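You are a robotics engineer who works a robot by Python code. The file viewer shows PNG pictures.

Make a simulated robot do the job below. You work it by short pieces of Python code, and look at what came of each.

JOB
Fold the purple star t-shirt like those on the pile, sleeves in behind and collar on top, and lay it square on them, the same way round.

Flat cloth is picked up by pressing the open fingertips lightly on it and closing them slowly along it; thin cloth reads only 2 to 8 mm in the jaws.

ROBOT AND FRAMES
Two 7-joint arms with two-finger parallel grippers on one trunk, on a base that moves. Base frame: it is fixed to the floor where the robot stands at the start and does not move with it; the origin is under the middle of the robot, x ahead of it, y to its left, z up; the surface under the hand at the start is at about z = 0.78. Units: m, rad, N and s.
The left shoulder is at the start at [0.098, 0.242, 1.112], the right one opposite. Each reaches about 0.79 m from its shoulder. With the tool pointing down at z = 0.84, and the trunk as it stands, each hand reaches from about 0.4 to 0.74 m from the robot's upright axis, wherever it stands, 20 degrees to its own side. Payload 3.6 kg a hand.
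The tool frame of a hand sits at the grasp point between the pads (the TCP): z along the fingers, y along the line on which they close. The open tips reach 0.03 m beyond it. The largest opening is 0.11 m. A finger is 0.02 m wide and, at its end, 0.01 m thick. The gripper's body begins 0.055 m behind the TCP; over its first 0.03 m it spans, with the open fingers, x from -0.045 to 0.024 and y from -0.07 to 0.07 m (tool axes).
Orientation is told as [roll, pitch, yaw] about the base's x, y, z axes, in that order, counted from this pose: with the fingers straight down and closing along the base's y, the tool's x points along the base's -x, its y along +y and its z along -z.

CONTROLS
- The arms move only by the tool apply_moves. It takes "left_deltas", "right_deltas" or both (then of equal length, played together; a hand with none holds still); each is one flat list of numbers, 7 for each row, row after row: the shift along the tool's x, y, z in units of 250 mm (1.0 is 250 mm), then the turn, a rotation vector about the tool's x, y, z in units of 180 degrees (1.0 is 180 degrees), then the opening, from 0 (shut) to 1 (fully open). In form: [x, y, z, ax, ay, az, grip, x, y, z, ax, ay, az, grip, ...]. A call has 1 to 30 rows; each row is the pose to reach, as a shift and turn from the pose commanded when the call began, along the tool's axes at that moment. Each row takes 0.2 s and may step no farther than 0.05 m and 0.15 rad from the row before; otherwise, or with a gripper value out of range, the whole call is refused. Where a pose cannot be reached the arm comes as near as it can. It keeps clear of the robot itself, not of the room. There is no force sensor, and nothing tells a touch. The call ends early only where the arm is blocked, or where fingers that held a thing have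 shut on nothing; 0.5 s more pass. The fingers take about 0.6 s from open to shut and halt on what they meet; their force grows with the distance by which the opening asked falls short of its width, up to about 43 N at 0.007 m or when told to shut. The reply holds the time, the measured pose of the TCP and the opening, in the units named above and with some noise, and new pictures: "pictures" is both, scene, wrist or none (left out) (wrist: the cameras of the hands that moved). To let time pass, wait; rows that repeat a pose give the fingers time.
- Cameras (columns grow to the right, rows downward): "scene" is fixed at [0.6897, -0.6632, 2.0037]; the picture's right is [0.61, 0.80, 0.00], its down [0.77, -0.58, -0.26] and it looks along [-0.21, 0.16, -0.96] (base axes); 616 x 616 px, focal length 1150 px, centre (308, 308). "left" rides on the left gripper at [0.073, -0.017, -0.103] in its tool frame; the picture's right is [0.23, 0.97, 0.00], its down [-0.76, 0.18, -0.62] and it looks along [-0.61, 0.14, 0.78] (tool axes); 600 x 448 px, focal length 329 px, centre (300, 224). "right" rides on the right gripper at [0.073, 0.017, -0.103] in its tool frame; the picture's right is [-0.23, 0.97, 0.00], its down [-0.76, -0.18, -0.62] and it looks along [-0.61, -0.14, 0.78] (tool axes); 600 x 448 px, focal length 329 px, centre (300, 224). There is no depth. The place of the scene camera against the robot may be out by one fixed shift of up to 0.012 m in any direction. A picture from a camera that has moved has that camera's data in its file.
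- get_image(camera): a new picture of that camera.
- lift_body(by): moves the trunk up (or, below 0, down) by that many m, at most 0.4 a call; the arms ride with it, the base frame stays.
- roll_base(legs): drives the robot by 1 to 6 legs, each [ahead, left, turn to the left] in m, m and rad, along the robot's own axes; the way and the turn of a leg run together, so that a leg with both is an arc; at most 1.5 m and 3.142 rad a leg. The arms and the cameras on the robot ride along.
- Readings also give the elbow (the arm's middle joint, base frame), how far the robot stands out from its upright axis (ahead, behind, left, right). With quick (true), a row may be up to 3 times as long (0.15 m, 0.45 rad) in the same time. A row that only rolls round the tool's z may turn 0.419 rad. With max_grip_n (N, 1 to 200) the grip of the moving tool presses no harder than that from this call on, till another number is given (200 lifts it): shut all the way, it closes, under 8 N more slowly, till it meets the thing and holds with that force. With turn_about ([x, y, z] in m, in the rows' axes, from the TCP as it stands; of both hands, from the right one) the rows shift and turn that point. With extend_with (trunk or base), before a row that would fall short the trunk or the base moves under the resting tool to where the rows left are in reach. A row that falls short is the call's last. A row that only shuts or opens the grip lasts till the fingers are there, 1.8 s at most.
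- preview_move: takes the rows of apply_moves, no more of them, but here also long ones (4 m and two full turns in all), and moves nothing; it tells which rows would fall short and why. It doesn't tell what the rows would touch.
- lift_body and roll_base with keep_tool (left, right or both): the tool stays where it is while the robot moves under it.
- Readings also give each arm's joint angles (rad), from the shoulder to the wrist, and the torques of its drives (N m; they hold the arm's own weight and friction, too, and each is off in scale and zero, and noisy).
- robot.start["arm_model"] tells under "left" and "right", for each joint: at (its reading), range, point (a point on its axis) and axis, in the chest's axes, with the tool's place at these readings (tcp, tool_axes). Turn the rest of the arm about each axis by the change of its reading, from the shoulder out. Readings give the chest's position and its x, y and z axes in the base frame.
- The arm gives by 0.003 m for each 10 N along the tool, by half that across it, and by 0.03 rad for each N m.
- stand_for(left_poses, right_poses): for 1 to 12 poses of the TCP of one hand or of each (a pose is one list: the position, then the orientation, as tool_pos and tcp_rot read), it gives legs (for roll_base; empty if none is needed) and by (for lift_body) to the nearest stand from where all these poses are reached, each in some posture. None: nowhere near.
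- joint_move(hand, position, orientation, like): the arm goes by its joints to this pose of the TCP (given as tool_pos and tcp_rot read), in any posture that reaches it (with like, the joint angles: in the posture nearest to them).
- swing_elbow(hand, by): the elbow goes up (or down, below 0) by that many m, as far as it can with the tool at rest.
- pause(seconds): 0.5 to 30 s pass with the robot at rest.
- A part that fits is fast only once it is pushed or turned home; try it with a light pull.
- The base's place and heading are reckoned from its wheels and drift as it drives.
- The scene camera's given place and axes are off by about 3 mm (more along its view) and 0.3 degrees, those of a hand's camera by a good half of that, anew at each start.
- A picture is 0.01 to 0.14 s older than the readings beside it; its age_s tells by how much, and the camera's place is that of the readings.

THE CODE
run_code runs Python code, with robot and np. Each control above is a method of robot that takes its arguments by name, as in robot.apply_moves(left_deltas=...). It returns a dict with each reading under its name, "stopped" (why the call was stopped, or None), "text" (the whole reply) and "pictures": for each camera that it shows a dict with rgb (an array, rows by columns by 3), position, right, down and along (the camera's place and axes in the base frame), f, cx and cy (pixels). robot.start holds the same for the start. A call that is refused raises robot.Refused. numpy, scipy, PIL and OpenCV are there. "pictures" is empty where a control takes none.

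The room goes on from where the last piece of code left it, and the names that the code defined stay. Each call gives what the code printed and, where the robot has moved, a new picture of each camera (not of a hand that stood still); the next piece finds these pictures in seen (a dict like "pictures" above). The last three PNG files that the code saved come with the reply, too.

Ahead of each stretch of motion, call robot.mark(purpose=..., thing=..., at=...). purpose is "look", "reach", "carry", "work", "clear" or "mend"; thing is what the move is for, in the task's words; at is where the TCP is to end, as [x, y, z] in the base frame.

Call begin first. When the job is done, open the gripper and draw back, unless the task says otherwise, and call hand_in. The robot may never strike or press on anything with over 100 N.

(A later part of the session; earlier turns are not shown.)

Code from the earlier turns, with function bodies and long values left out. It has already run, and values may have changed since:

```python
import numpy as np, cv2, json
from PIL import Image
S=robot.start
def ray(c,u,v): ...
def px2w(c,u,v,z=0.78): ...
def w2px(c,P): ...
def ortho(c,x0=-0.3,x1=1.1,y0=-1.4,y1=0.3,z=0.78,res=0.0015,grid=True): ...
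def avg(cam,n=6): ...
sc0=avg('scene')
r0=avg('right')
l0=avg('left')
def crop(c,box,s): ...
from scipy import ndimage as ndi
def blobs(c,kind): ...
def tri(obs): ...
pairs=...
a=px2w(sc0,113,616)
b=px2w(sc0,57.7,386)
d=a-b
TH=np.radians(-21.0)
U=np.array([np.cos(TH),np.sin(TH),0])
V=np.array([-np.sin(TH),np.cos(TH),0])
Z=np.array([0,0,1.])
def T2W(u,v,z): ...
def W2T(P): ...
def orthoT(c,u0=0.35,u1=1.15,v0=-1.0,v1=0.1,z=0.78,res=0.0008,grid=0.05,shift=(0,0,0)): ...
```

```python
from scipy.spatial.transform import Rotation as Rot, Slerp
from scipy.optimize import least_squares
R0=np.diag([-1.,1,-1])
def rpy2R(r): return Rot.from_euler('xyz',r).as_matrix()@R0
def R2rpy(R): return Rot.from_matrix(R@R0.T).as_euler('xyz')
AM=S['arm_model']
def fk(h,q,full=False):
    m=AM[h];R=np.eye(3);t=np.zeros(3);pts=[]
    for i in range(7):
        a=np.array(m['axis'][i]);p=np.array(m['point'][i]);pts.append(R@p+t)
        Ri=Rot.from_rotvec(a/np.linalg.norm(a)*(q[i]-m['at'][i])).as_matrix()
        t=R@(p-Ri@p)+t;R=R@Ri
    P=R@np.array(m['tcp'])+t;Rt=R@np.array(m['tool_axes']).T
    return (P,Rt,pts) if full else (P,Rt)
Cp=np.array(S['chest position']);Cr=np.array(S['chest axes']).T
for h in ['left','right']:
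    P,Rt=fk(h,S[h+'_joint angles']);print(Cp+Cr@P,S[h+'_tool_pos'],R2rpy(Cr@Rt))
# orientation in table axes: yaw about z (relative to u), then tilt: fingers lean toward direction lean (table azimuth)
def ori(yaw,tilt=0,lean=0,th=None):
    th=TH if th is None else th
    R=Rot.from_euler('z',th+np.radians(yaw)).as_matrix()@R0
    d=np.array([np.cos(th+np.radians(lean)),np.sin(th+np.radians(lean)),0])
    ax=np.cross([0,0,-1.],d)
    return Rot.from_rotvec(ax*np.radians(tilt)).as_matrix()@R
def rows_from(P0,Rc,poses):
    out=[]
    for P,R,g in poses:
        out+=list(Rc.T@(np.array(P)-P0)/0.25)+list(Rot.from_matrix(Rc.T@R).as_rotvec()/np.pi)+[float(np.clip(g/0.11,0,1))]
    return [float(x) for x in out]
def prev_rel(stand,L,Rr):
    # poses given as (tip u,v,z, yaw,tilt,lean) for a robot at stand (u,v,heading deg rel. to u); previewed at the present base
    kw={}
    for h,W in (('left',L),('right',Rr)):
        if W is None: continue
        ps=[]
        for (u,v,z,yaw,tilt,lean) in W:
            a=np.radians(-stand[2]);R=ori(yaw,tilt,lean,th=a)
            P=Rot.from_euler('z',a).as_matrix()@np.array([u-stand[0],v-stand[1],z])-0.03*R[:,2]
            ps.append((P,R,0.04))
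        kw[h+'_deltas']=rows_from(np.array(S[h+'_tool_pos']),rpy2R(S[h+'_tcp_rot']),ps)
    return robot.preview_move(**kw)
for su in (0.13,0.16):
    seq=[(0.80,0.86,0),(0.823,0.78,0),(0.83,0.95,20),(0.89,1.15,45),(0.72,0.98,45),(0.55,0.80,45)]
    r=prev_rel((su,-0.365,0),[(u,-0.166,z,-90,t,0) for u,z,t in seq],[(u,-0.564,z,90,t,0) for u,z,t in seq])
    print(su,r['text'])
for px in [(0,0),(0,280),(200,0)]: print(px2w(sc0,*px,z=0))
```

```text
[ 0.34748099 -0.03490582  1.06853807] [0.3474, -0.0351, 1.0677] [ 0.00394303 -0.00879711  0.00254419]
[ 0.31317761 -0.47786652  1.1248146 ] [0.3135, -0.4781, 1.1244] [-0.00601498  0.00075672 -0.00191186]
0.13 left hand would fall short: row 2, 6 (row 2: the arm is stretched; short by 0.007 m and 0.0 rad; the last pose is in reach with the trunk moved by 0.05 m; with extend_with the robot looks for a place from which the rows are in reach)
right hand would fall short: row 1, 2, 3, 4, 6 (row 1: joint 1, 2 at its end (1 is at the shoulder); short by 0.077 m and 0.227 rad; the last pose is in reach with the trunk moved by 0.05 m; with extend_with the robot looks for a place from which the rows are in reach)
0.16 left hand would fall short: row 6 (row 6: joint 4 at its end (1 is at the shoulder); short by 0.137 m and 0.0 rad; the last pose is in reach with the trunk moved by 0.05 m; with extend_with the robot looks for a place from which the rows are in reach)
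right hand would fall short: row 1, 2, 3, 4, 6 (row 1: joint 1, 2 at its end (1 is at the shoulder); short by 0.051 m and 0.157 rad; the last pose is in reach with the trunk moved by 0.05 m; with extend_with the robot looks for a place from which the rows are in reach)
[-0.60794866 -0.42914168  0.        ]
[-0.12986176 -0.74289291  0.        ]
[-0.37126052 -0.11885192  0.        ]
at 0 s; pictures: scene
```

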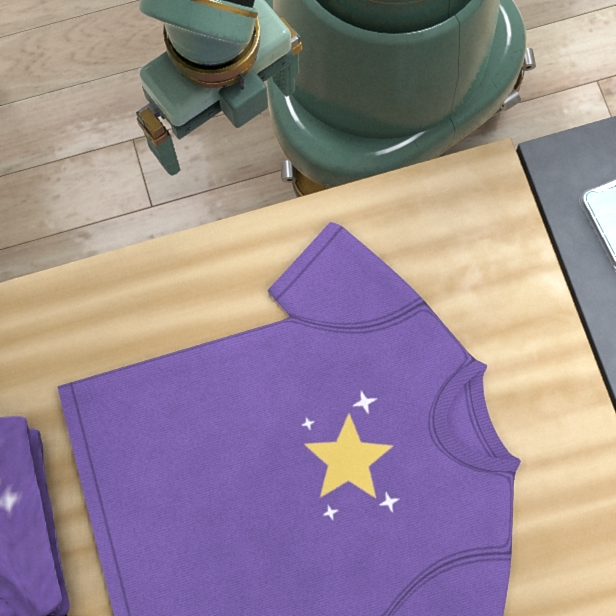

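```python
def skew(a): return np.array([[0,-a[2],a[1]],[a[2],0,-a[0]],[-a[1],a[0],0]])
PRE={h:dict(ax=[np.array(a)/np.linalg.norm(a) for a in AM[h]['axis']],pt=[np.array(p) for p in AM[h]['point']],at=np.array(AM[h]['at']),lo=np.array(AM[h]['range'])[:,0],hi=np.array(AM[h]['range'])[:,1],tcp=np.array(AM[h]['tcp']),Rt=Rot.from_matrix(np.array(AM[h]['tool_axes']).T).as_matrix()) for h in AM}
for h in PRE:
    PRE[h]['K']=[skew(a) for a in PRE[h]['ax']];PRE[h]['K2']=[k@k for k in PRE[h]['K']]
I3=np.eye(3)
def fkj(h,q):
    m=PRE[h];R=I3;t=np.zeros(3);ps=[];axs=[]
    for i in range(7):
        p=m['pt'][i];ps.append(R@p+t);axs.append(R@m['ax'][i]);d=q[i]-m['at'][i]
        Ri=I3+np.sin(d)*m['K'][i]+(1-np.cos(d))*m['K2'][i]
        t=R@(p-Ri@p)+t;R=R@Ri
    P=R@m['tcp']+t;ps=np.array(ps);axs=np.array(axs)
    J=np.vstack([np.cross(axs,P-ps).T,axs.T])
    return P,R@m['Rt'],J,ps
def ik(h,P,R,q0,it=60,mg=0.03,center=0.0):
    m=PRE[h];q=np.array(q0,float);lo=m['lo']+mg;hi=m['hi']-mg;mid=(lo+hi)/2;hw=(hi-lo)/2
    for k in range(it):
        p,r,J,ps=fkj(h,q);e=np.r_[P-p,0.3*Rot.from_matrix(R@r.T).as_rotvec()];J=J.copy();J[3:]*=0.3
        if np.linalg.norm(e)<3e-4 and (center==0 or k>3): break
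        free=np.ones(7,bool)
        for _ in range(3):
            Jf=J*free;Ji=Jf.T@np.linalg.inv(Jf@Jf.T+2e-4*np.eye(6));dq=Ji@e
            if center and k<4: dq+=(np.diag(free*1.)-Ji@Jf)@(-center*((q-mid)/hw)**5*free)
            bad=((q>=hi)&(dq>0))|((q<=lo)&(dq<0))
            if not (bad&free).any():break
            free&=~bad
        s=np.abs(dq).max();dq*=min(1,0.3/s) if s>0 else 1
        q=np.clip(q+dq,lo,hi)
    p,r,J,ps=fkj(h,q);return q,np.linalg.norm(np.r_[P-p,0.3*Rot.from_matrix(R@r.T).as_rotvec()]),ps
def chest_pose(stand,w,dz=0,Cp=Cp,Cr=Cr):
    u,v,z,yaw,tilt,lean=w;a=np.radians(-stand[2]);R=ori(yaw,tilt,lean,th=a)
    P=Rot.from_euler('z',a).as_matrix()@np.array([u-stand[0],v-stand[1],z])-0.03*R[:,2]
    return Cr.T@(P-Cp-[0,0,dz]),Cr.T@R
rng=np.random.default_rng(0)
def sols(h,P,R,n=40):
    out=[]
    for _ in range(n):
        q,e,ps=ik(h,P,R,rng.uniform(PRE[h]['lo'],PRE[h]['hi']))
        if e<2e-3: out.append((q,Cp+Cr@ps[3]))
    return out
np.set_printoptions(precision=3,suppress=True,linewidth=160)
st=(0.15,-0.365,0)
for h,v,yw in (('left',-0.166,-90),('right',-0.564,90)):
  for w in [(0.823,v,0.78,yw,0,0),(0.89,v,1.15,yw,45,0),(0.57,v,0.8,yw,40,0)]:
    ss=sols(h,*chest_pose(st,w),n=25);print(h,w,len(ss))
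    for q,el in sorted(ss,key=lambda s:s[0][1])[::3]: print('   ',q,el)
```

```text
left (0.823, -0.166, 0.78, -90, 0, 0) 10
    [ 1.851 -0.258  2.53   0.648 -2.062 -1.313 -1.351] [0.405 0.178 1.107]
    [ 1.295 -0.16   0.265  0.65   2.113  2.101  0.824] [0.383 0.2   0.99 ]
    [ 1.851  0.105 -2.536  0.647 -1.061  1.31   1.495] [0.411 0.258 1.108]
    [ 1.448  0.201 -1.066  0.648 -2.713  1.879  1.338] [0.395 0.279 1.021]
left (0.89, -0.166, 1.15, -90, 45, 0) 11
    [ 1.638 -0.357  0.419  1.222  1.885  2.121  0.599] [0.395 0.144 1.094]
    [ 2.536  0.379 -2.279  1.222  2.098 -1.034 -0.526] [0.33  0.337 1.301]
    [ 2.43   0.445 -2.058  1.222  1.96  -1.186 -0.454] [0.341 0.353 1.276]
    [ 2.005  0.481 -1.273  1.222 -2.563  1.696  1.757] [0.379 0.362 1.182]
left (0.57, -0.166, 0.8, -90, 40, 0) 0
right (0.823, -0.564, 0.78, 90, 0, 0) 14
    [ 1.763 -0.337  2.142  0.646  0.691  1.437  0.928] [ 0.4   -0.162  1.089]
    [ 1.33  -0.238  0.536  0.647  1.877  2.039  0.776] [ 0.384 -0.183  0.999]
    [ 1.852  0.106 -2.536  0.648 -1.061  1.309  1.496] [ 0.411 -0.258  1.108]
    [ 1.452  0.202 -1.078  0.646 -2.698  1.874  1.342] [ 0.396 -0.279  1.022]
    [ 1.677  0.229 -1.833  0.65  -1.866  1.559  1.526] [ 0.405 -0.285  1.07 ]
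right (0.89, -0.564, 1.15, 90, 45, 0) 11
    [ 1.638 -0.357  0.419  1.222  1.885  2.121  0.599] [ 0.395 -0.144  1.094]
    [ 1.589 -0.202  0.16   1.224  0.533 -2.229 -0.855] [ 0.404 -0.184  1.079]
    [ 1.621  0.128 -0.35   1.222  1.092 -2.214 -0.499] [ 0.409 -0.272  1.087]
    [ 1.928  0.455 -1.128  1.222 -2.705  1.787  1.676] [ 0.385 -0.355  1.165]
right (0.57, -0.564, 0.8, 90, 40, 0) 0
at 0 s; pictures: none, as the robot has not moved
```

```python
def dens(W,step=0.03):
    out=[np.array(W[0],float)]
    for a,b in zip(W[:-1],W[1:]):
        a=np.array(a,float);b=np.array(b,float)
        n=int(max(np.linalg.norm(b[:3]-a[:3])/step,np.abs(b[3:5]-a[3:5]).max()/8,1))+1
        out+=[a+(b-a)*k/n for k in range(1,n+1)]
    return out
def follow(h,st,W,q,dz=0):
    qs=[];es=[];els=[]
    for w in dens(W):
        q,e,ps=ik(h,*chest_pose(st,w,dz),q,it=25,center=0.1);qs.append(q);es.append(e);els.append(Cp+Cr@ps[3])
    qs=np.array(qs);mg=np.minimum(qs-PRE[h]['lo'],PRE[h]['hi']-qs).min(0)
    return qs,max(es),mg,np.array(els)
q=np.array(S['left_joint angles']);q[3]=2.513;P,R,J,ps=fkj('left',q);print('min sh-wrist',np.linalg.norm(ps[5]-ps[1]));q[3]=0.1;P,R,J,ps=fkj('left',q);print('max',np.linalg.norm(ps[5]-ps[1]))
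st=(0.155,-0.365,0)
v=-0.166
W=[(0.823,v,0.78,-90,0,0),(0.83,v,0.9,-90,10,0),(0.92,v,1.15,-90,40,0),(0.57,v,0.797,-90,25,0),(0.57,v,0.9,-90,10,0),(0.83,-0.24,0.85,-90,0,0)]
ss=sols('left',*chest_pose(st,W[0]),n=60)
for q,el in sorted(ss,key=lambda s:s[0][2]):
    qs,e,mg,els=follow('left',st,W,q)
    print(q,'err %.4f'%e,'mg',mg.round(2),'jump %.2f'%np.abs(np.diff(qs,axis=0)).max(),'elbow zmin %.2f'%els[:,2].min())
qs,e,mg,els=follow('left',st,[(0.155+0.347,-0.4,1.038,0,0,0),(0.80,v,0.88,-90,0,0)]+W,S['left_joint angles']);print(e,mg);print(np.c_[qs,els][::3])
```

```text
min sh-wrist 0.2419553007933197
max 0.6021380409291769
[ 1.877  0.125 -2.536  0.717 -1.065  1.274  1.536] err 0.0046 mg [0.72 0.48 0.16 0.05 0.03 1.14 0.03] jump 0.36 elbow zmin 1.09
[ 1.873  0.128 -2.521  0.715 -1.083  1.279  1.538] err 0.0046 mg [0.72 0.48 0.18 0.05 0.03 1.14 0.03] jump 0.36 elbow zmin 1.09
[ 1.846  0.163 -2.395  0.717 -1.234  1.32   1.562] err 0.0046 mg [0.72 0.48 0.27 0.05 0.03 1.14 0.03] jump 0.36 elbow zmin 1.09
[ 1.816  0.19  -2.277  0.716  2.54  -1.364 -0.796] err 0.0003 mg [0.89 0.49 0.47 0.05 0.48 0.96 2.27] jump 0.35 elbow zmin 1.03
[ 1.815  0.192 -2.269  0.717  2.532 -1.367 -0.792] err 0.0003 mg [0.89 0.49 0.47 0.05 0.48 0.96 2.27] jump 0.35 elbow zmin 1.03
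[ 1.811  0.195 -2.257  0.716 -1.397  1.371  1.576] err 0.0046 mg [0.73 0.48 0.34 0.05 0.03 1.14 0.03] jump 0.36 elbow zmin 1.09
[ 1.795  0.207 -2.197  0.716  2.469 -1.395 -0.768] err 0.0002 mg [0.9  0.49 0.52 0.05 0.52 0.96 2.28] jump 0.35 elbow zmin 1.03
[ 1.685  0.259 -1.839  0.717 -1.867  1.548  1.567] err 0.0046 mg [0.75 0.48 0.34 0.05 0.03 1.14 0.03] jump 0.36 elbow zmin 1.07
[ 1.679  0.261 -1.819  0.717 -1.89   1.557  1.564] err 0.0046 mg [0.75 0.48 0.34 0.05 0.03 1.14 0.03] jump 0.36 elbow zmin 1.07
[ 1.631  0.268 -1.676  0.715  2.066 -1.623 -0.632] err 0.0001 mg [0.93 0.49 0.93 0.05 0.83 0.94 2.38] jump 0.35 elbow zmin 1.03
[ 1.607  0.27  -1.605  0.716  2.015 -1.656 -0.618] err 0.0001 mg [0.94 0.49 0.94 0.05 0.83 0.94 2.39] jump 0.35 elbow zmin 1.03
[ 1.438  0.232 -1.089  0.715 -2.695  1.891  1.367] err 0.0046 mg [0.78 0.48 0.34 0.05 0.03 1.03 0.03] jump 0.36 elbow zmin 1.03
[ 1.428  0.227 -1.056  0.716 -2.732  1.905  1.355] err 0.0046 mg [0.78 0.48 0.34 0.05 0.03 1.02 0.03] jump 0.36 elbow zmin 1.03
[ 1.428  0.227 -1.055  0.715 -2.733  1.906  1.354] err 0.0046 mg [0.78 0.48 0.34 0.05 0.03 1.01 0.03] jump 0.36 elbow zmin 1.03
[ 1.424  0.225 -1.043  0.716 -2.747  1.911  1.35 ] err 0.0046 mg [0.78 0.48 0.34 0.05 0.03 1.01 0.03] jump 0.36 elbow zmin 1.02
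[ 1.419  0.221 -1.024  0.714 -2.769  1.919  1.341] err 0.0046 mg [0.78 0.48 0.34 0.05 0.03 1.   0.03] jump 0.36 elbow zmin 1.02
[ 1.413  0.217 -1.002  0.714 -2.794  1.928  1.332] err 0.0046 mg [0.78 0.48 0.34 0.05 0.03 1.   0.03] jump 0.36 elbow zmin 1.02
[ 1.349  0.166 -0.762  0.715  1.419 -2.025 -0.567] err 0.0001 mg [1.05 0.49 1.05 0.05 0.82 0.65 2.44] jump 0.35 elbow zmin 1.00
[ 1.286  0.078 -0.45   0.718  1.164 -2.125 -0.608] err 0.0001 mg [1.1  0.48 1.11 0.05 0.81 0.45 2.4 ] jump 0.35 elbow zmin 0.98
[ 1.285  0.074 -0.441  0.716  2.832  2.126  1.066] err 0.0392 mg [1.23 0.25 1.81 0.05 0.03 0.03 1.53] jump 0.36 elbow zmin 0.83
[ 1.286  0.074 -0.44   0.714  2.832  2.125  1.066] err 0.0392 mg [1.23 0.25 1.81 0.05 0.03 0.03 1.53] jump 0.36 elbow zmin 0.83
[ 1.286  0.074 -0.44   0.714  2.832  2.125  1.066] err 0.0392 mg [1.23 0.25 1.81 0.05 0.03 0.03 1.53] jump 0.36 elbow zmin 0.83
[ 1.276  0.053 -0.375  0.716  1.096 -2.141 -0.626] err 0.0001 mg [1.11 0.46 1.13 0.05 0.81 0.39 2.38] jump 0.35 elbow zmin 0.98
[ 1.264  0.016 -0.265  0.715  0.992 -2.16  -0.656] err 0.0001 mg [1.14 0.42 1.15 0.05 0.8  0.3  2.35] jump 0.35 elbow zmin 0.97
[ 1.252 -0.097  0.054  0.715  0.663 -2.174 -0.772] err 0.0002 mg [1.22 0.23 1.21 0.05 0.77 0.03 2.24] jump 0.35 elbow zmin 0.97
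[ 1.258 -0.147  0.197  0.716  2.143  2.159  0.803] err 0.1006 mg [1.22 0.03 2.31 0.05 0.74 0.03 2.15] jump 0.45 elbow zmin 0.81
[ 1.262 -0.162  0.24   0.714  2.103  2.151  0.792] err 0.1006 mg [1.22 0.03 2.3  0.05 0.76 0.03 2.15] jump 0.45 elbow zmin 0.81
[ 1.265 -0.178  0.284  0.716  2.061  2.144  0.779] err 0.1006 mg [1.22 0.03 2.27 0.05 0.77 0.03 2.15] jump 0.45 elbow zmin 0.81
[ 1.268 -0.185  0.307  0.716  2.04   2.14   0.774] err 0.1006 mg [1.22 0.03 2.25 0.05 0.77 0.03 2.15] jump 0.45 elbow zmin 0.81
[ 1.284 -0.225  0.43   0.715  1.933  2.109  0.749] err 0.1006 mg [1.21 0.03 2.13 0.05 0.79 0.03 2.15] jump 0.45 elbow zmin 0.81
[ 1.286 -0.23   0.445  0.716  1.92   2.106  0.746] err 0.1006 mg [1.21 0.03 2.12 0.05 0.79 0.03 2.15] jump 0.45 elbow zmin 0.81
[ 1.81  -0.346  2.253  0.716  0.626  1.374  0.936] err 0.1197 mg [0.3  0.03 0.03 0.04 0.97 1.37 1.86] jump 0.25 elbow zmin 1.10
[ 1.851 -0.309  2.418  0.716  0.481  1.316  0.994] err 0.1197 mg [0.3  0.03 0.03 0.04 0.97 1.37 1.86] jump 0.25 elbow zmin 1.10
[ 1.869 -0.288  2.497  0.716  0.406  1.29   1.026] err 0.1197 mg [0.3  0.03 0.03 0.04 0.97 1.37 1.86] jump 0.25 elbow zmin 1.11
[ 1.874 -0.283  2.518  0.718  0.388  1.283  1.033] err 0.1197 mg [0.3  0.03 0.03 0.04 0.97 1.37 1.86] jump 0.25 elbow zmin 1.11
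8.80587707281043e-05 [0.595 0.487 0.946 0.05  0.206 0.793 0.775]
[[ 2.372  0.129 -1.62   1.888  2.657 -1.716  2.227  0.36   0.253  1.283]
 [ 2.161  0.291 -1.601  1.877  2.526 -1.865  1.831  0.384  0.303  1.223]
 [ 1.988  0.416 -1.564  1.781  2.416 -1.978  1.347  0.389  0.341  1.171]
 [ 1.838  0.482 -1.499  1.599  2.302 -2.046  0.797  0.387  0.361  1.128]
 [ 1.711  0.473 -1.403  1.318  2.169 -2.07   0.187  0.388  0.358  1.094]
 [ 1.606  0.384 -1.314  0.991  1.986 -1.997 -0.333  0.394  0.333  1.065]
 [ 1.499  0.256 -1.281  0.714  1.792 -1.805 -0.575  0.396  0.294  1.032]
 [ 1.573  0.382 -1.26   1.001  1.83  -1.899 -0.387  0.393  0.332  1.056]
 [ 1.681  0.435 -1.248  1.125  1.846 -1.936 -0.306  0.392  0.348  1.09 ]
 [ 1.801  0.423 -1.217  1.108  1.782 -1.905 -0.336  0.393  0.345  1.126]
 [ 1.915  0.374 -1.176  1.011  1.681 -1.838 -0.426  0.394  0.331  1.161]
 [ 1.94   0.406 -1.156  1.095  1.628 -1.815 -0.398  0.39   0.341  1.169]
 [ 1.841  0.604 -1.221  1.525  1.694 -1.868 -0.133  0.369  0.396  1.136]
 [ 1.769  0.75  -1.302  1.843  1.694 -1.853  0.059  0.345  0.434  1.115]
 [ 1.686  0.858 -1.385  2.097  1.628 -1.824  0.219  0.323  0.459  1.094]
 [ 1.57   0.93  -1.472  2.297  1.499 -1.805  0.364  0.303  0.474  1.07 ]
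 [ 1.403  0.969 -1.564  2.433  1.305 -1.805  0.49   0.284  0.482  1.037]
 [ 1.525  0.971 -1.513  2.446  1.649 -1.883  0.502  0.291  0.483  1.062]
 [ 1.723  0.892 -1.495  2.247  2.022 -1.926  0.402  0.316  0.466  1.1  ]
 [ 1.7    0.704 -1.5    1.865  2.021 -1.896  0.194  0.354  0.421  1.091]
 [ 1.672  0.473 -1.474  1.396  2.029 -1.9   -0.045  0.387  0.358  1.081]
 [ 1.66   0.086 -1.376  0.605  1.96  -1.906 -0.451  0.409  0.24   1.077]]
at 0 s; pictures: none, as the robot has not moved
```

```python
last=dict(S)
def upd(r):
    global last
    for k,v in r.items():
        if k!='pictures': last[k]=v
    return r
def leg_to(u,v,hd):
    x,y,h=last['robot x, y, heading'];P=T2W(u,v,0);th=TH+np.radians(hd)-h
    D=Rot.from_euler('z',-h).as_matrix()@(P-[x,y,0])
    k=1 if abs(th)<1e-4 else (th/2)/np.sin(th/2)
    d=k*Rot.from_euler('z',-th/2).as_matrix()@D
    return [float(d[0]),float(d[1]),float(th)]
lg=leg_to(0.16,-0.365,0);print(lg)
robot.mark(purpose='reach',thing='purple star t-shirt',at=T2W(0.823,-0.564,0.81).tolist())
r=upd(robot.roll_base(legs=[lg]));print(r['text'])
print(W2T(list(r['robot x, y, heading'][:2])+[0]),np.degrees(r['robot x, y, heading'][2]))
```

```text
[0.08953203357848415, -0.3938504460113411, -0.3675191429188092]
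time: 3.0
left_tool_pos: [0.3298, -0.5581, 1.0673]
left_tcp_rot: [0.005, -0.007, -0.37]
left_opening: 0.1101
left_joint angles: [2.389, 0.126, -1.634, 1.888, 2.658, -1.702, 2.218]
left_joint torques: [11.11, 2.62, 6.28, -4.19, 0.11, 0.0, -0.02]
left_elbow: [0.4441, -0.2939, 1.2881]
right_tool_pos: [0.1374, -0.9584, 1.1239]
right_tcp_rot: [-0.005, 0.002, -0.374]
right_opening: 0.1101
right_joint angles: [0.675, 2.398, -0.384, 1.984, 2.864, -1.773, 0.572]
right_joint torques: [2.55, 10.45, 4.61, -4.17, -0.02, -0.15, 0.01]
right_elbow: [-0.1262, -0.8372, 1.3239]
trunk travel left (down, up): [-0.23, 0.533]
robot x, y, heading: [0.0187, -0.3924, -0.376]
stands out: [0.43, 0.3, 0.31, 0.55]
chest position: [0.0925, -0.4279, 1.1164]
chest axes: [[0.9093, -0.3542, -0.2182], [0.3632, 0.9317, 0.0008], [0.203, -0.0799, 0.9759]]
[ 0.158 -0.36   0.   ] -21.543213096918954
at 3 s; pictures: scene, right, left
```

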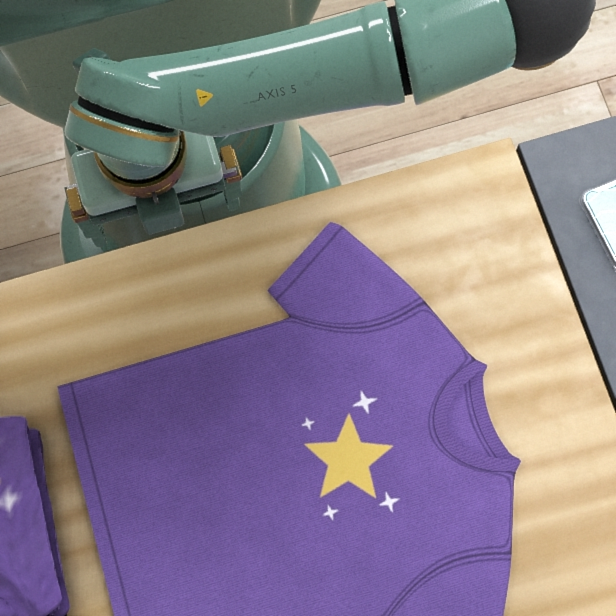

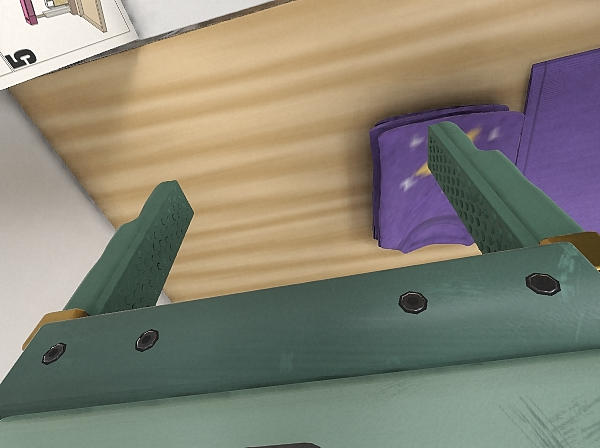

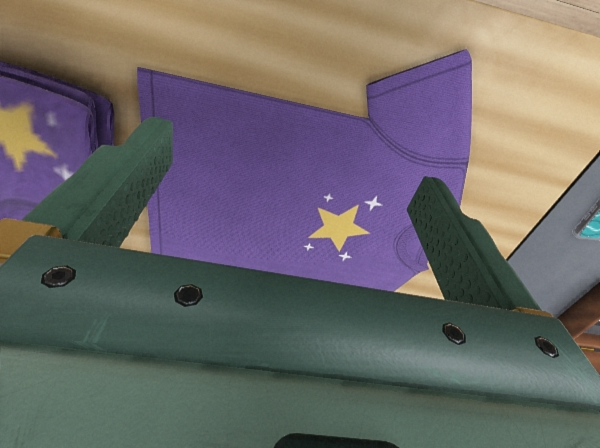

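```python
r1=avg('right');l1=avg('left')
Image.fromarray(orthoT(r1,u0=0.2,u1=1.15,v0=-1.6,v1=-0.4,res=0.001)).save('a.png')
Image.fromarray(orthoT(l1)).save('b.png')
crop(r1,(350,80,560,280),6).save('c.png')
print(blobs(l1,'white')[:20])
```

```text
[(np.float64(327.6), np.float64(197.5), 10), (np.float64(372.9), np.float64(203.0), 54), (np.float64(308.4), np.float64(246.4), 17), (np.float64(344.6), np.float64(255.7), 29)]
at 3 s; pictures: a.png, b.png, c.png
```

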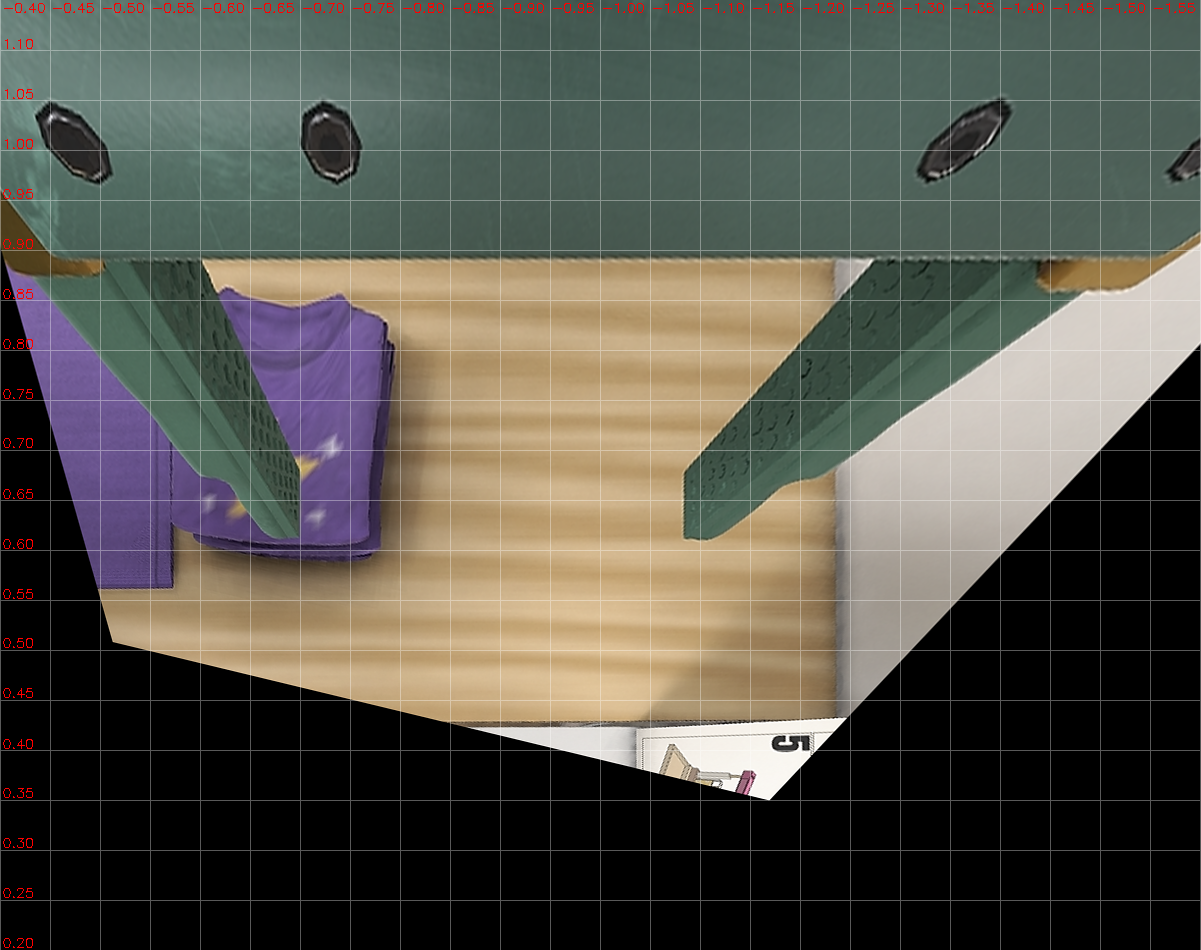

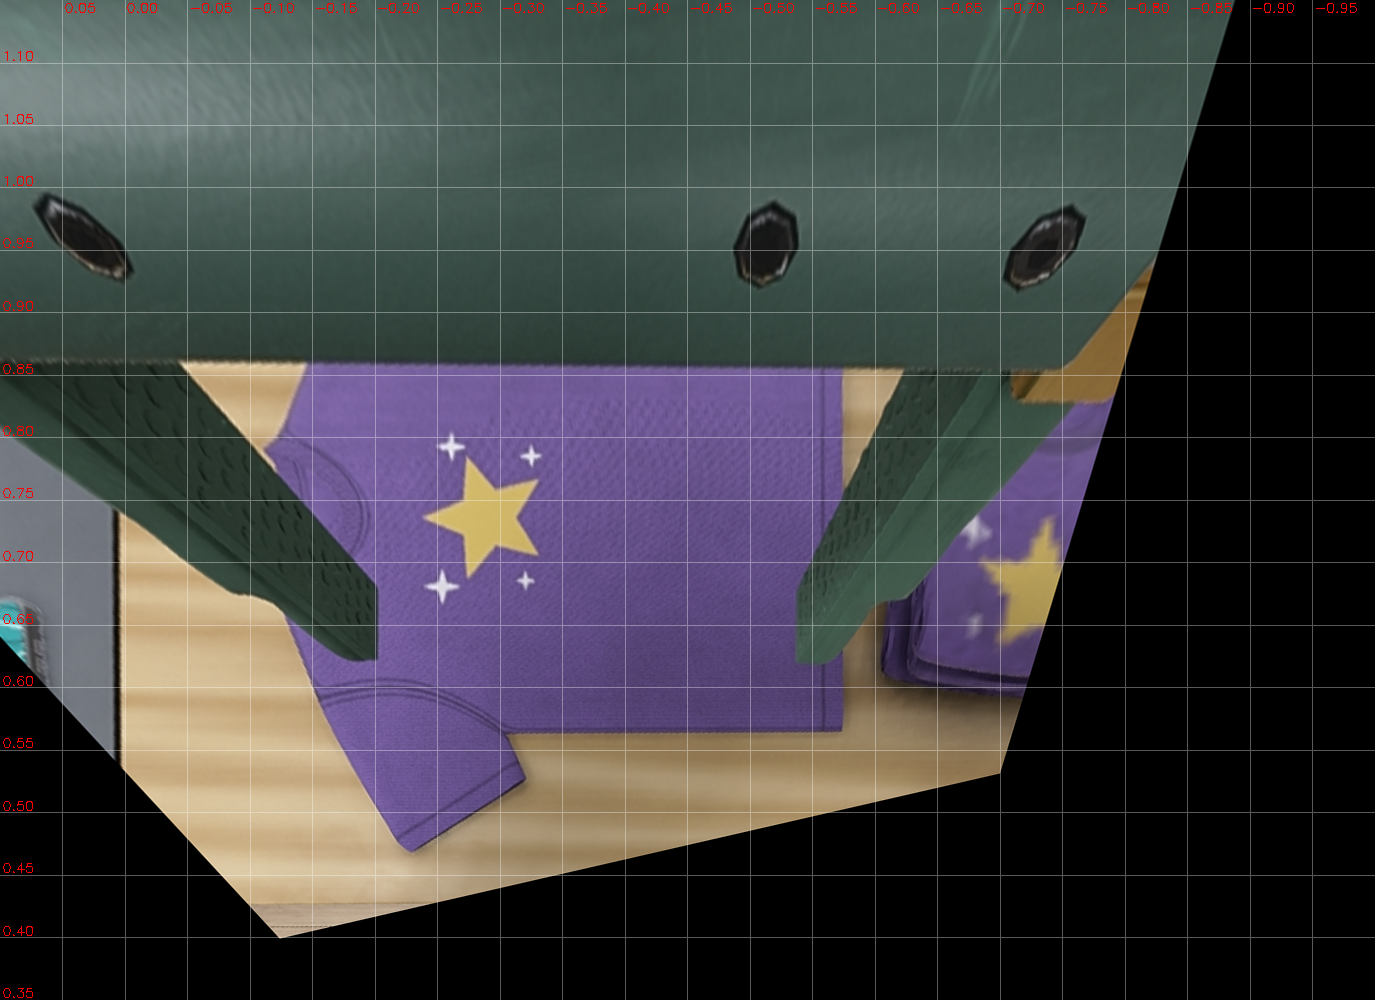

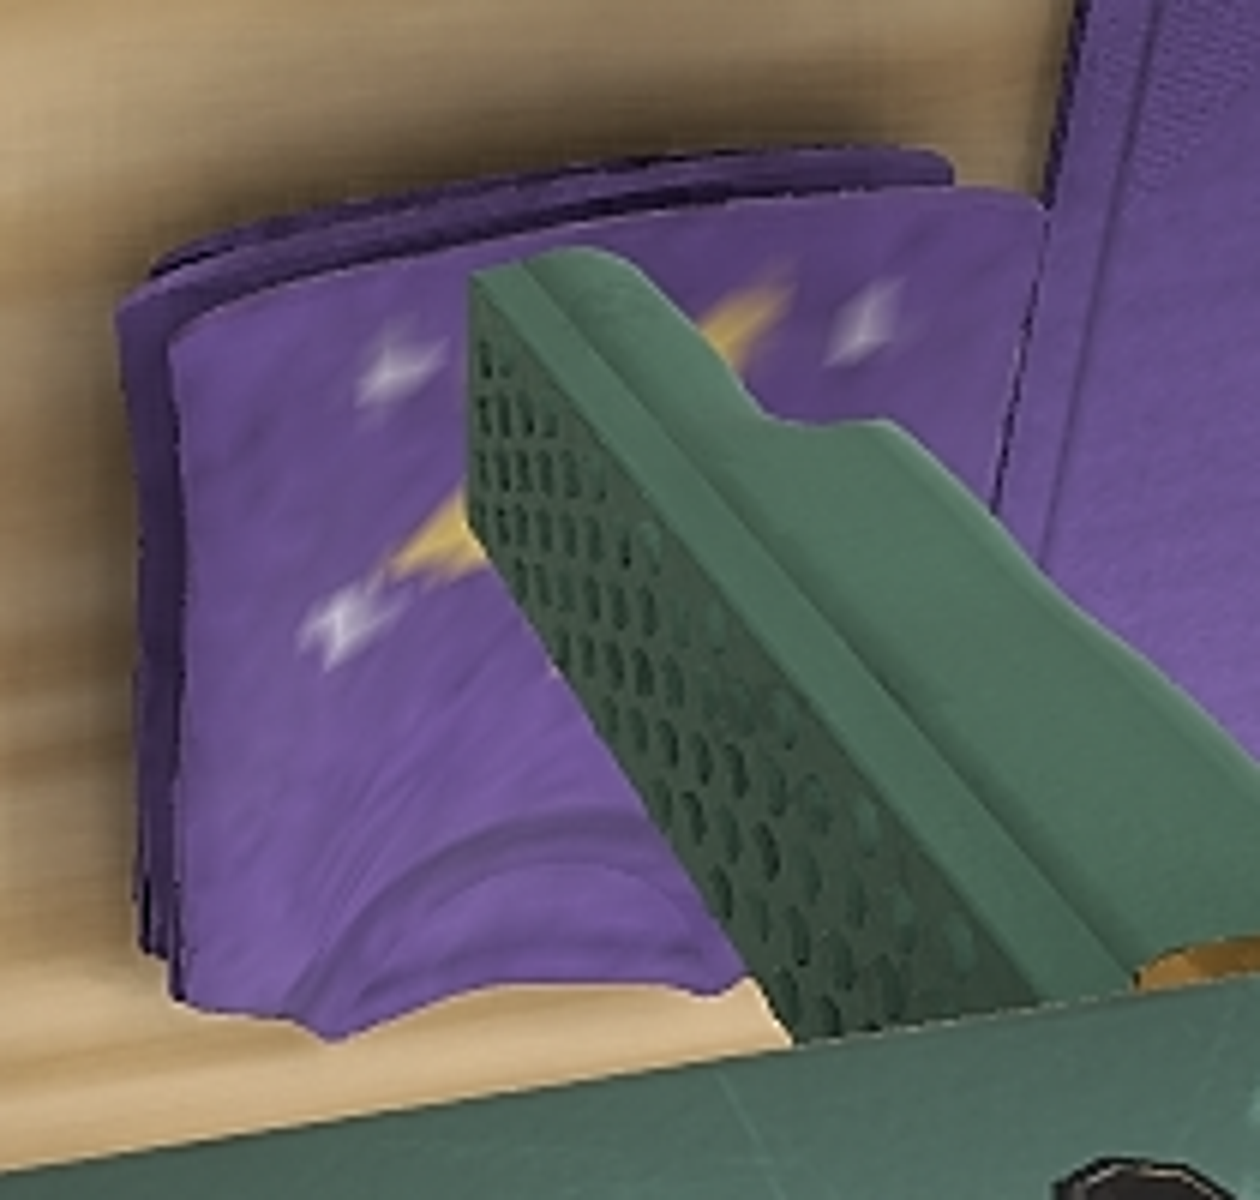

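```python
def cp(x,y,box,s): return (box[0]+(x+.5)/s-.5,box[1]+(y+.5)/s-.5)
b0=(0,80);b1=(350,80)
# odometry check on flat features
for n,c,p in [('hem r0',r0,(108.7,99.5)),('hem r1',r1,(532.5,63.5)),('hem l1',l1,(137,67)),('big r0',r0,(326.9,195.8)),('big l1',l1,(372.9,203.0))]: print(n,W2T(px2w(c,*p,z=0.782)))
obs={'collarL':[(r0,*cp(492,1047,b0,6)),(r1,*cp(712,996,b1,6))],'collarR':[(r0,*cp(97,995,b0,6)),(r1,*cp(335,1042,b1,6))],
'spLL':[(r0,*cp(260,415,b0,6)),(r1,*cp(868,325,b1,6))],'cornerNL':[(r0,*cp(432,355,b0,6)),(r1,*cp(1045,208,b1,6))],'startip':[(r0,*cp(160,345,b0,6)),(r1,*cp(795,285,b1,6))]}
for k,o in obs.items():
    P,e=tri(o);print(k,W2T(P),e)
kw=dict(u0=0.55,u1=0.9,v0=-0.85,v1=-0.55,z=0.827,res=0.0005,grid=0.02)
Image.fromarray(np.hstack([orthoT(r0,**kw),orthoT(r1,**kw)])).save('a.png')
```

```text
hem r0 [ 0.566 -0.581  0.782]
hem r1 [ 0.561 -0.573  0.782]
hem l1 [ 0.565 -0.572  0.782]
big r0 [ 0.678 -0.264  0.782]
big l1 [ 0.68  -0.254  0.782]
collarL [ 0.808 -0.652  0.837] [array([ 0.2, -1.5]), array([0.4, 1.5])]
collarR [ 0.801 -0.75   0.838] [array([ 0.3, -1.6]), array([0.4, 1.6])]
spLL [ 0.612 -0.64   0.848] [array([-0. , -1.6]), array([0.2, 1.7])]
cornerNL [ 0.598 -0.606  0.841] [array([-0. , -1.1]), array([0.1, 1.2])]
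startip [ 0.599 -0.656  0.848] [array([-0.1, -1.2]), array([0.1, 1.2])]
at 3 s; pictures: a.png
```

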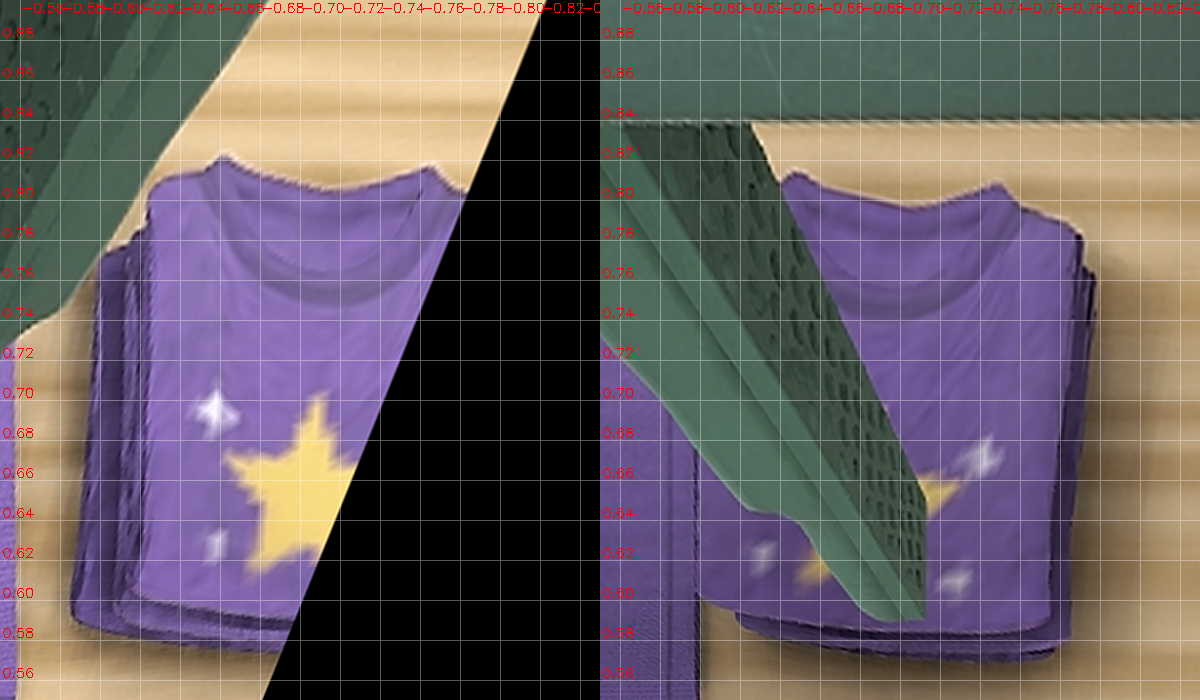

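```python
def tip2pose(w):
    u,v,z,yaw,tilt,lean=w;R=ori(yaw,tilt,lean);return T2W(u,v,z)-0.03*R[:,2],R
def chest_now():
    return np.array(last['chest position']),Rot.from_matrix(np.array(last['chest axes']).T).as_matrix()
def ikw(h,w,q0,center=0.1):
    c,Rc=chest_now();P,R=tip2pose(w);q,e,ps=ik(h,Rc.T@(P-c),Rc.T@R,q0,center=center);return q,e,W2T(c+Rc@ps[3])
wR=(0.805,-0.556,0.87,90,0,0)
qR,e,el=ikw('right',wR,[1.75,0.4,-1.6,1.0,2.1,-1.8,-0.4]);print(qR,e,el)
c,Rc=chest_now();q0=np.array(last['right_joint angles'])
for t in np.linspace(0,1,9):
    P,R,J,ps=fkj('right',q0+(qR-q0)*t);print(W2T(c+Rc@P),(Rc@R)[:,2],W2T(c+Rc@ps[3]))
```

```text
[ 1.752  0.396 -1.575  1.035  2.141 -1.863 -0.345] 3.6163372824206924e-05 [ 0.556 -0.703  1.101]
[ 0.472 -0.845  1.124] [-0.003 -0.005 -1.   ] [ 0.183 -0.827  1.324]
[ 0.493 -0.881  1.08 ] [ 0.134  0.115 -0.984] [ 0.189 -0.877  1.257]
[ 0.527 -0.893  1.023] [ 0.215  0.23  -0.949] [ 0.218 -0.909  1.189]
[ 0.574 -0.876  0.964] [ 0.236  0.331 -0.914] [ 0.267 -0.921  1.129]
[ 0.628 -0.833  0.915] [ 0.203  0.399 -0.894] [ 0.33  -0.911  1.083]
[ 0.682 -0.771  0.882] [ 0.132  0.415 -0.9  ] [ 0.399 -0.882  1.058]
[ 0.731 -0.699  0.869] [ 0.051  0.357 -0.933] [ 0.465 -0.835  1.055]
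[ 0.772 -0.625  0.875] [-0.004  0.216 -0.976] [ 0.52  -0.774  1.07 ]
[ 0.805 -0.556  0.9  ] [ 0. -0. -1.] [ 0.556 -0.703  1.101]
at 3 s; pictures: none, as the robot has not moved
```

```python
wR=(0.77,-0.556,0.96,90,0,0)
qR,e,el=ikw('right',wR,[1.85,0.5,-1.5,1.2,2.2,-1.9,-0.3]);print(qR,e,el)
zs=[]
for t in np.linspace(0,1,17):
    P,R,J,ps=fkj('right',q0+(qR-q0)*t);zs.append((c+Rc@P)[2])
print(min(zs))
assert min(zs)>0.935 and e<1e-3
P,R=tip2pose(wR)
robot.mark(purpose='reach',thing='purple star t-shirt (hem)',at=T2W(0.823,-0.556,0.81).tolist())
r=upd(robot.joint_move(hand='right',position=P.tolist(),orientation=R2rpy(R).tolist(),like=qR.tolist()));print(r['text'])
```

```text
[ 1.92   0.497 -1.567  1.259  2.349 -2.053 -0.119] 5.7503647987433556e-05 [ 0.543 -0.732  1.149]
0.9406079917231241
time: 7.1
left_tool_pos: [0.3303, -0.557, 1.0675]
left_tcp_rot: [0.005, -0.007, -0.368]
left_opening: 0.1101
left_joint angles: [2.388, 0.124, -1.635, 1.888, 2.655, -1.7, 2.218]
left_joint torques: [11.25, 3.72, 6.07, -3.7, 0.09, 0.07, -0.03]
left_elbow: [0.4441, -0.293, 1.288]
right_tool_pos: [0.5191, -0.7954, 0.9894]
right_tcp_rot: [0.0, 0.0, 1.201]
right_opening: 0.1101
right_joint angles: [1.902, 0.501, -1.543, 1.264, 2.339, -2.068, -0.106]
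right_joint torques: [19.1, 1.08, 6.25, -0.29, -0.04, -0.16, 0.05]
right_elbow: [0.243, -0.878, 1.1472]
trunk travel left (down, up): [-0.23, 0.533]
robot x, y, heading: [0.0187, -0.392, -0.376]
stands out: [0.68, 0.3, 0.31, 0.43]
chest position: [0.0923, -0.4268, 1.1176]
chest axes: [[0.9096, -0.3542, -0.2172], [0.3629, 0.9318, 0.0001], [0.2023, -0.0789, 0.9761]]
at 7 s; pictures: scene, right
```

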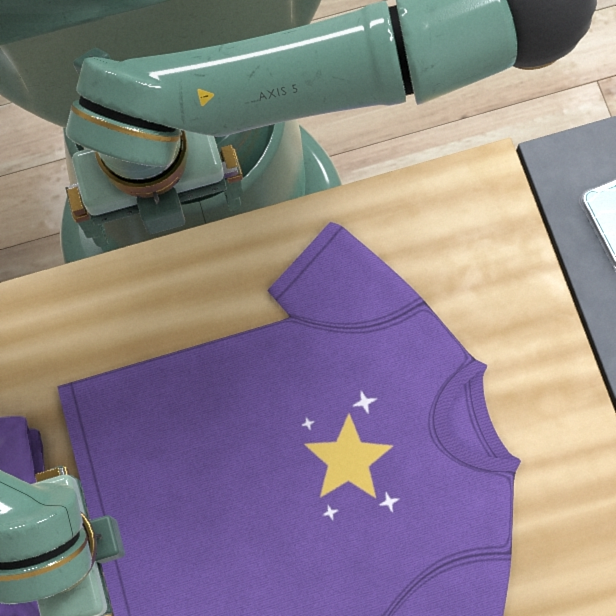

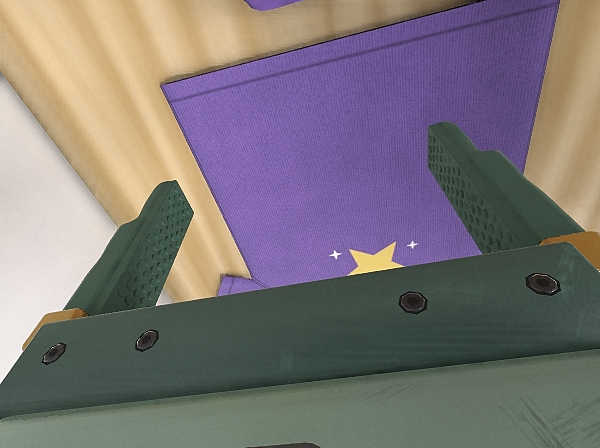

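```python
r2=avg('right')
for n,p in [('hem far',(160.5,84)),('hem near',(559,-9))]: print(n,W2T(px2w(r2,*p,z=0.783)))
Image.fromarray(orthoT(r2,u0=0.5,u1=1.05,v0=-0.7,v1=-0.15,z=0.783,res=0.0006)).save('a.png')
from scipy.interpolate import PchipInterpolator, CubicSpline
cmd={'left':(np.array(last['left_tool_pos']),rpy2R([0,0,last['left_tcp_rot'][2]-0.002])),'right':tip2pose(wR)}
cur={'right':np.array(list(wR)+[0.11]),'left':np.r_[W2T(last['left_tool_pos'])-[0,0,0.03],np.degrees(last['left_tcp_rot'][2]-TH),0,0,0.11]}
def spline(W,n,ts=None,ease=True):
    W=np.array(W,float)
    if ts is None:
        d=np.linalg.norm(np.diff(W[:,:3],axis=0),axis=1)+0.001*np.abs(np.diff(W[:,3:5],axis=0)).sum(1)+1e-4
        ts=np.r_[0,np.cumsum(d)]/d.sum()
    s=np.arange(1,n+1)/n
    if ease:
        a=0.2;vm=1/(1-a)
        s=np.where(s<a,vm*s*s/(2*a),np.where(s>1-a,1-vm*(1-s)**2/(2*a),vm*(s-a/2)))
    return PchipInterpolator(ts,W,axis=0)(s)
def mk(L=None,R=None):
    kw={}
    for h,T in (('left',L),('right',R)):
        if T is None: continue
        ps=[(*tip2pose(w[:6]),w[6]) for w in T]
        pp=[cmd[h]]+[(p[0],p[1]) for p in ps]
        ds=max(np.linalg.norm(a[0]-b[0]) for a,b in zip(pp[:-1],pp[1:]));da=max(Rot.from_matrix(a[1].T@b[1]).magnitude() for a,b in zip(pp[:-1],pp[1:]))
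        if ds>0.049 or da>0.148: print('STEP',h,ds,da)
        kw[h+'_deltas']=rows_from(*cmd[h],ps)
    return kw
def pv(L=None,R=None):
    print('preview:',robot.preview_move(**mk(L,R))['text'])
def state():
    for h in ('left','right'):
        R=rpy2R(last[h+'_tcp_rot']);P=np.array(last[h+'_tool_pos'])
        print(h,'tip',W2T(P+0.03*R[:,2]).round(4).tolist(),'err mm',(W2T(P-cmd[h][0])*1000).round(1),'rot err',W2T(Rot.from_matrix(R@cmd[h][1].T).as_rotvec()),'open',last[h+'_opening'],'\n    q',last[h+'_joint angles'],'tq',last[h+'_joint torques'],'elbow',W2T(last[h+'_elbow']))
    print('t',last['time'],'stopped',last['stopped'],'chest',W2T(last['chest position']))
def go(L=None,R=None,**k):
    r=upd(robot.apply_moves(**mk(L,R),**k))
    for h,T in (('left',L),('right',R)):
        if T is not None: cmd[h]=tip2pose(T[-1][:6]);cur[h]=np.array(T[-1],float)
    if r['stopped']: print(r['text'])
    state();return r
L=spline([cur['left'],(0.70,-0.22,0.93,-60,0,0,0.07),(0.823,-0.157,0.815,-90,0,0,0.046)],17)
Rr=spline([cur['right'],(0.81,-0.556,0.88,90,0,0,0.07),(0.823,-0.556,0.815,90,0,0,0.046)],17)
pv(L,Rr)
```

```text
hem far [ 0.894 -0.575  0.783]
hem near [ 0.562 -0.566  0.783]
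preview: every row is in reach
at 7 s; pictures: scene, a.png
```

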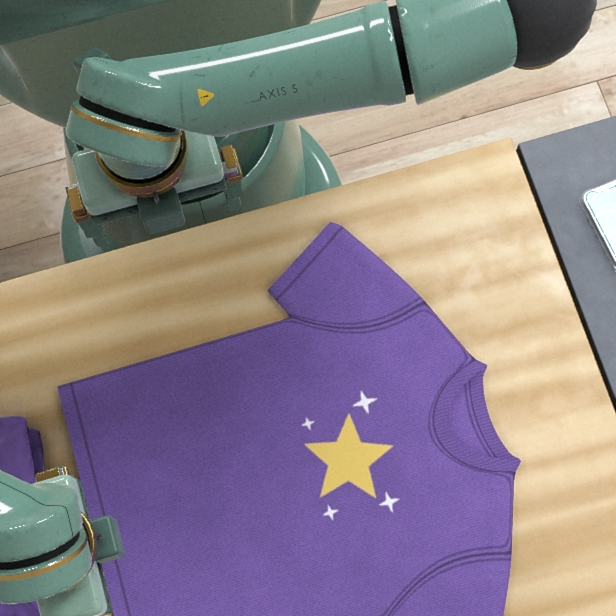

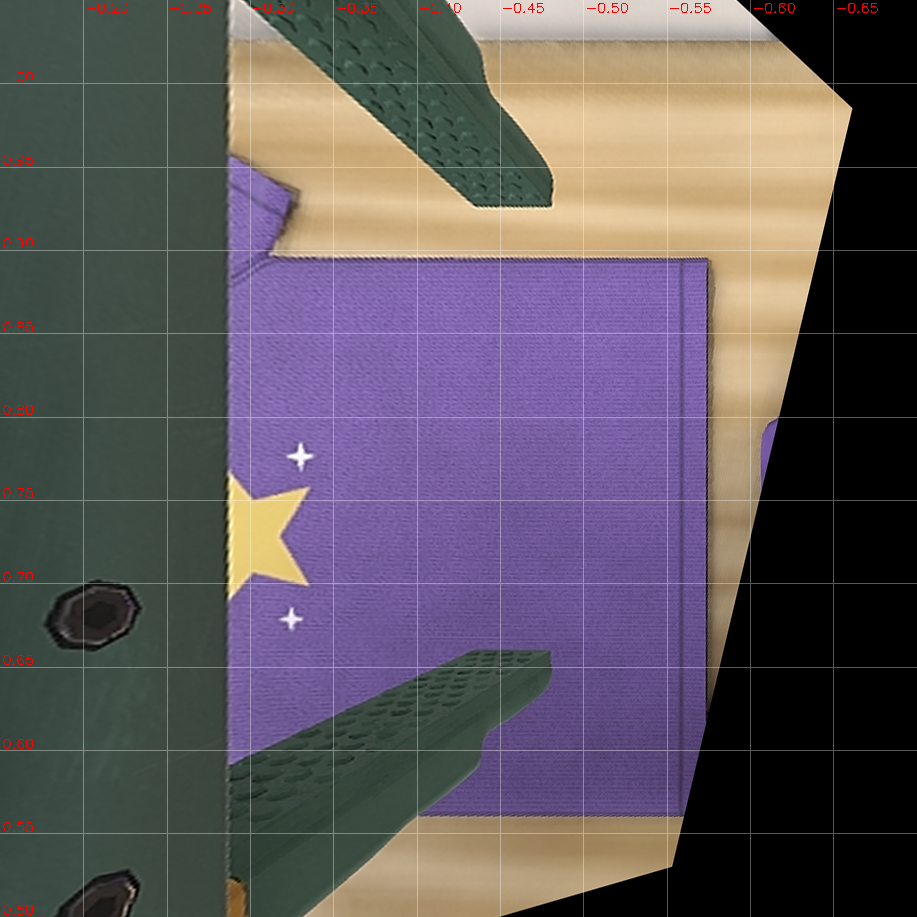

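```python
L=spline([cur['left'],(0.70,-0.22,0.93,-60,0,0,0.07),(0.818,-0.157,0.825,-90,0,0,0.046)],17)
Rr=spline([cur['right'],(0.805,-0.557,0.88,90,0,0,0.07),(0.816,-0.558,0.825,90,0,0,0.046)],17)
robot.mark(purpose='reach',thing='purple star t-shirt (shoulder and hem)',at=T2W(0.818,-0.157,0.81).tolist())
r=go(L,Rr)
l2=avg('left');r3=avg('right')
a=orthoT(l2,u0=0.65,u1=0.98,v0=-0.36,v1=-0.06,z=0.783,res=0.0005,grid=0.02);b=orthoT(r3,u0=0.65,u1=0.98,v0=-0.64,v1=-0.34,z=0.783,res=0.0005,grid=0.02)
Image.fromarray(np.hstack([a,b])).save('a.png')
```

```text
left tip [0.8191, -0.1562, 0.8288] err mm [0.9 0.7 3.8] rot err [ 0.003 -0.005  0.001] open 0.0461 
    q [1.515, 0.365, -1.192, 0.934, 1.854, -1.997, -0.396] tq [18.76, 0.72, 5.17, 1.6, 0.05, 0.0, 0.0] elbow [ 0.553 -0.04   1.042]
right tip [0.8162, -0.5582, 0.8248] err mm [ 0.2 -0.2 -0.2] rot err [-0.002 -0.     0.002] open 0.0454 
    q [1.634, 0.344, -1.489, 0.911, 2.005, -1.819, -0.44] tq [20.19, 1.27, 5.03, 0.61, -0.1, -0.15, 0.02] elbow [ 0.557 -0.686  1.068]
t 11.7 stopped None chest [ 0.239 -0.365  1.117]
at 12 s; pictures: scene, right, left, a.png
```

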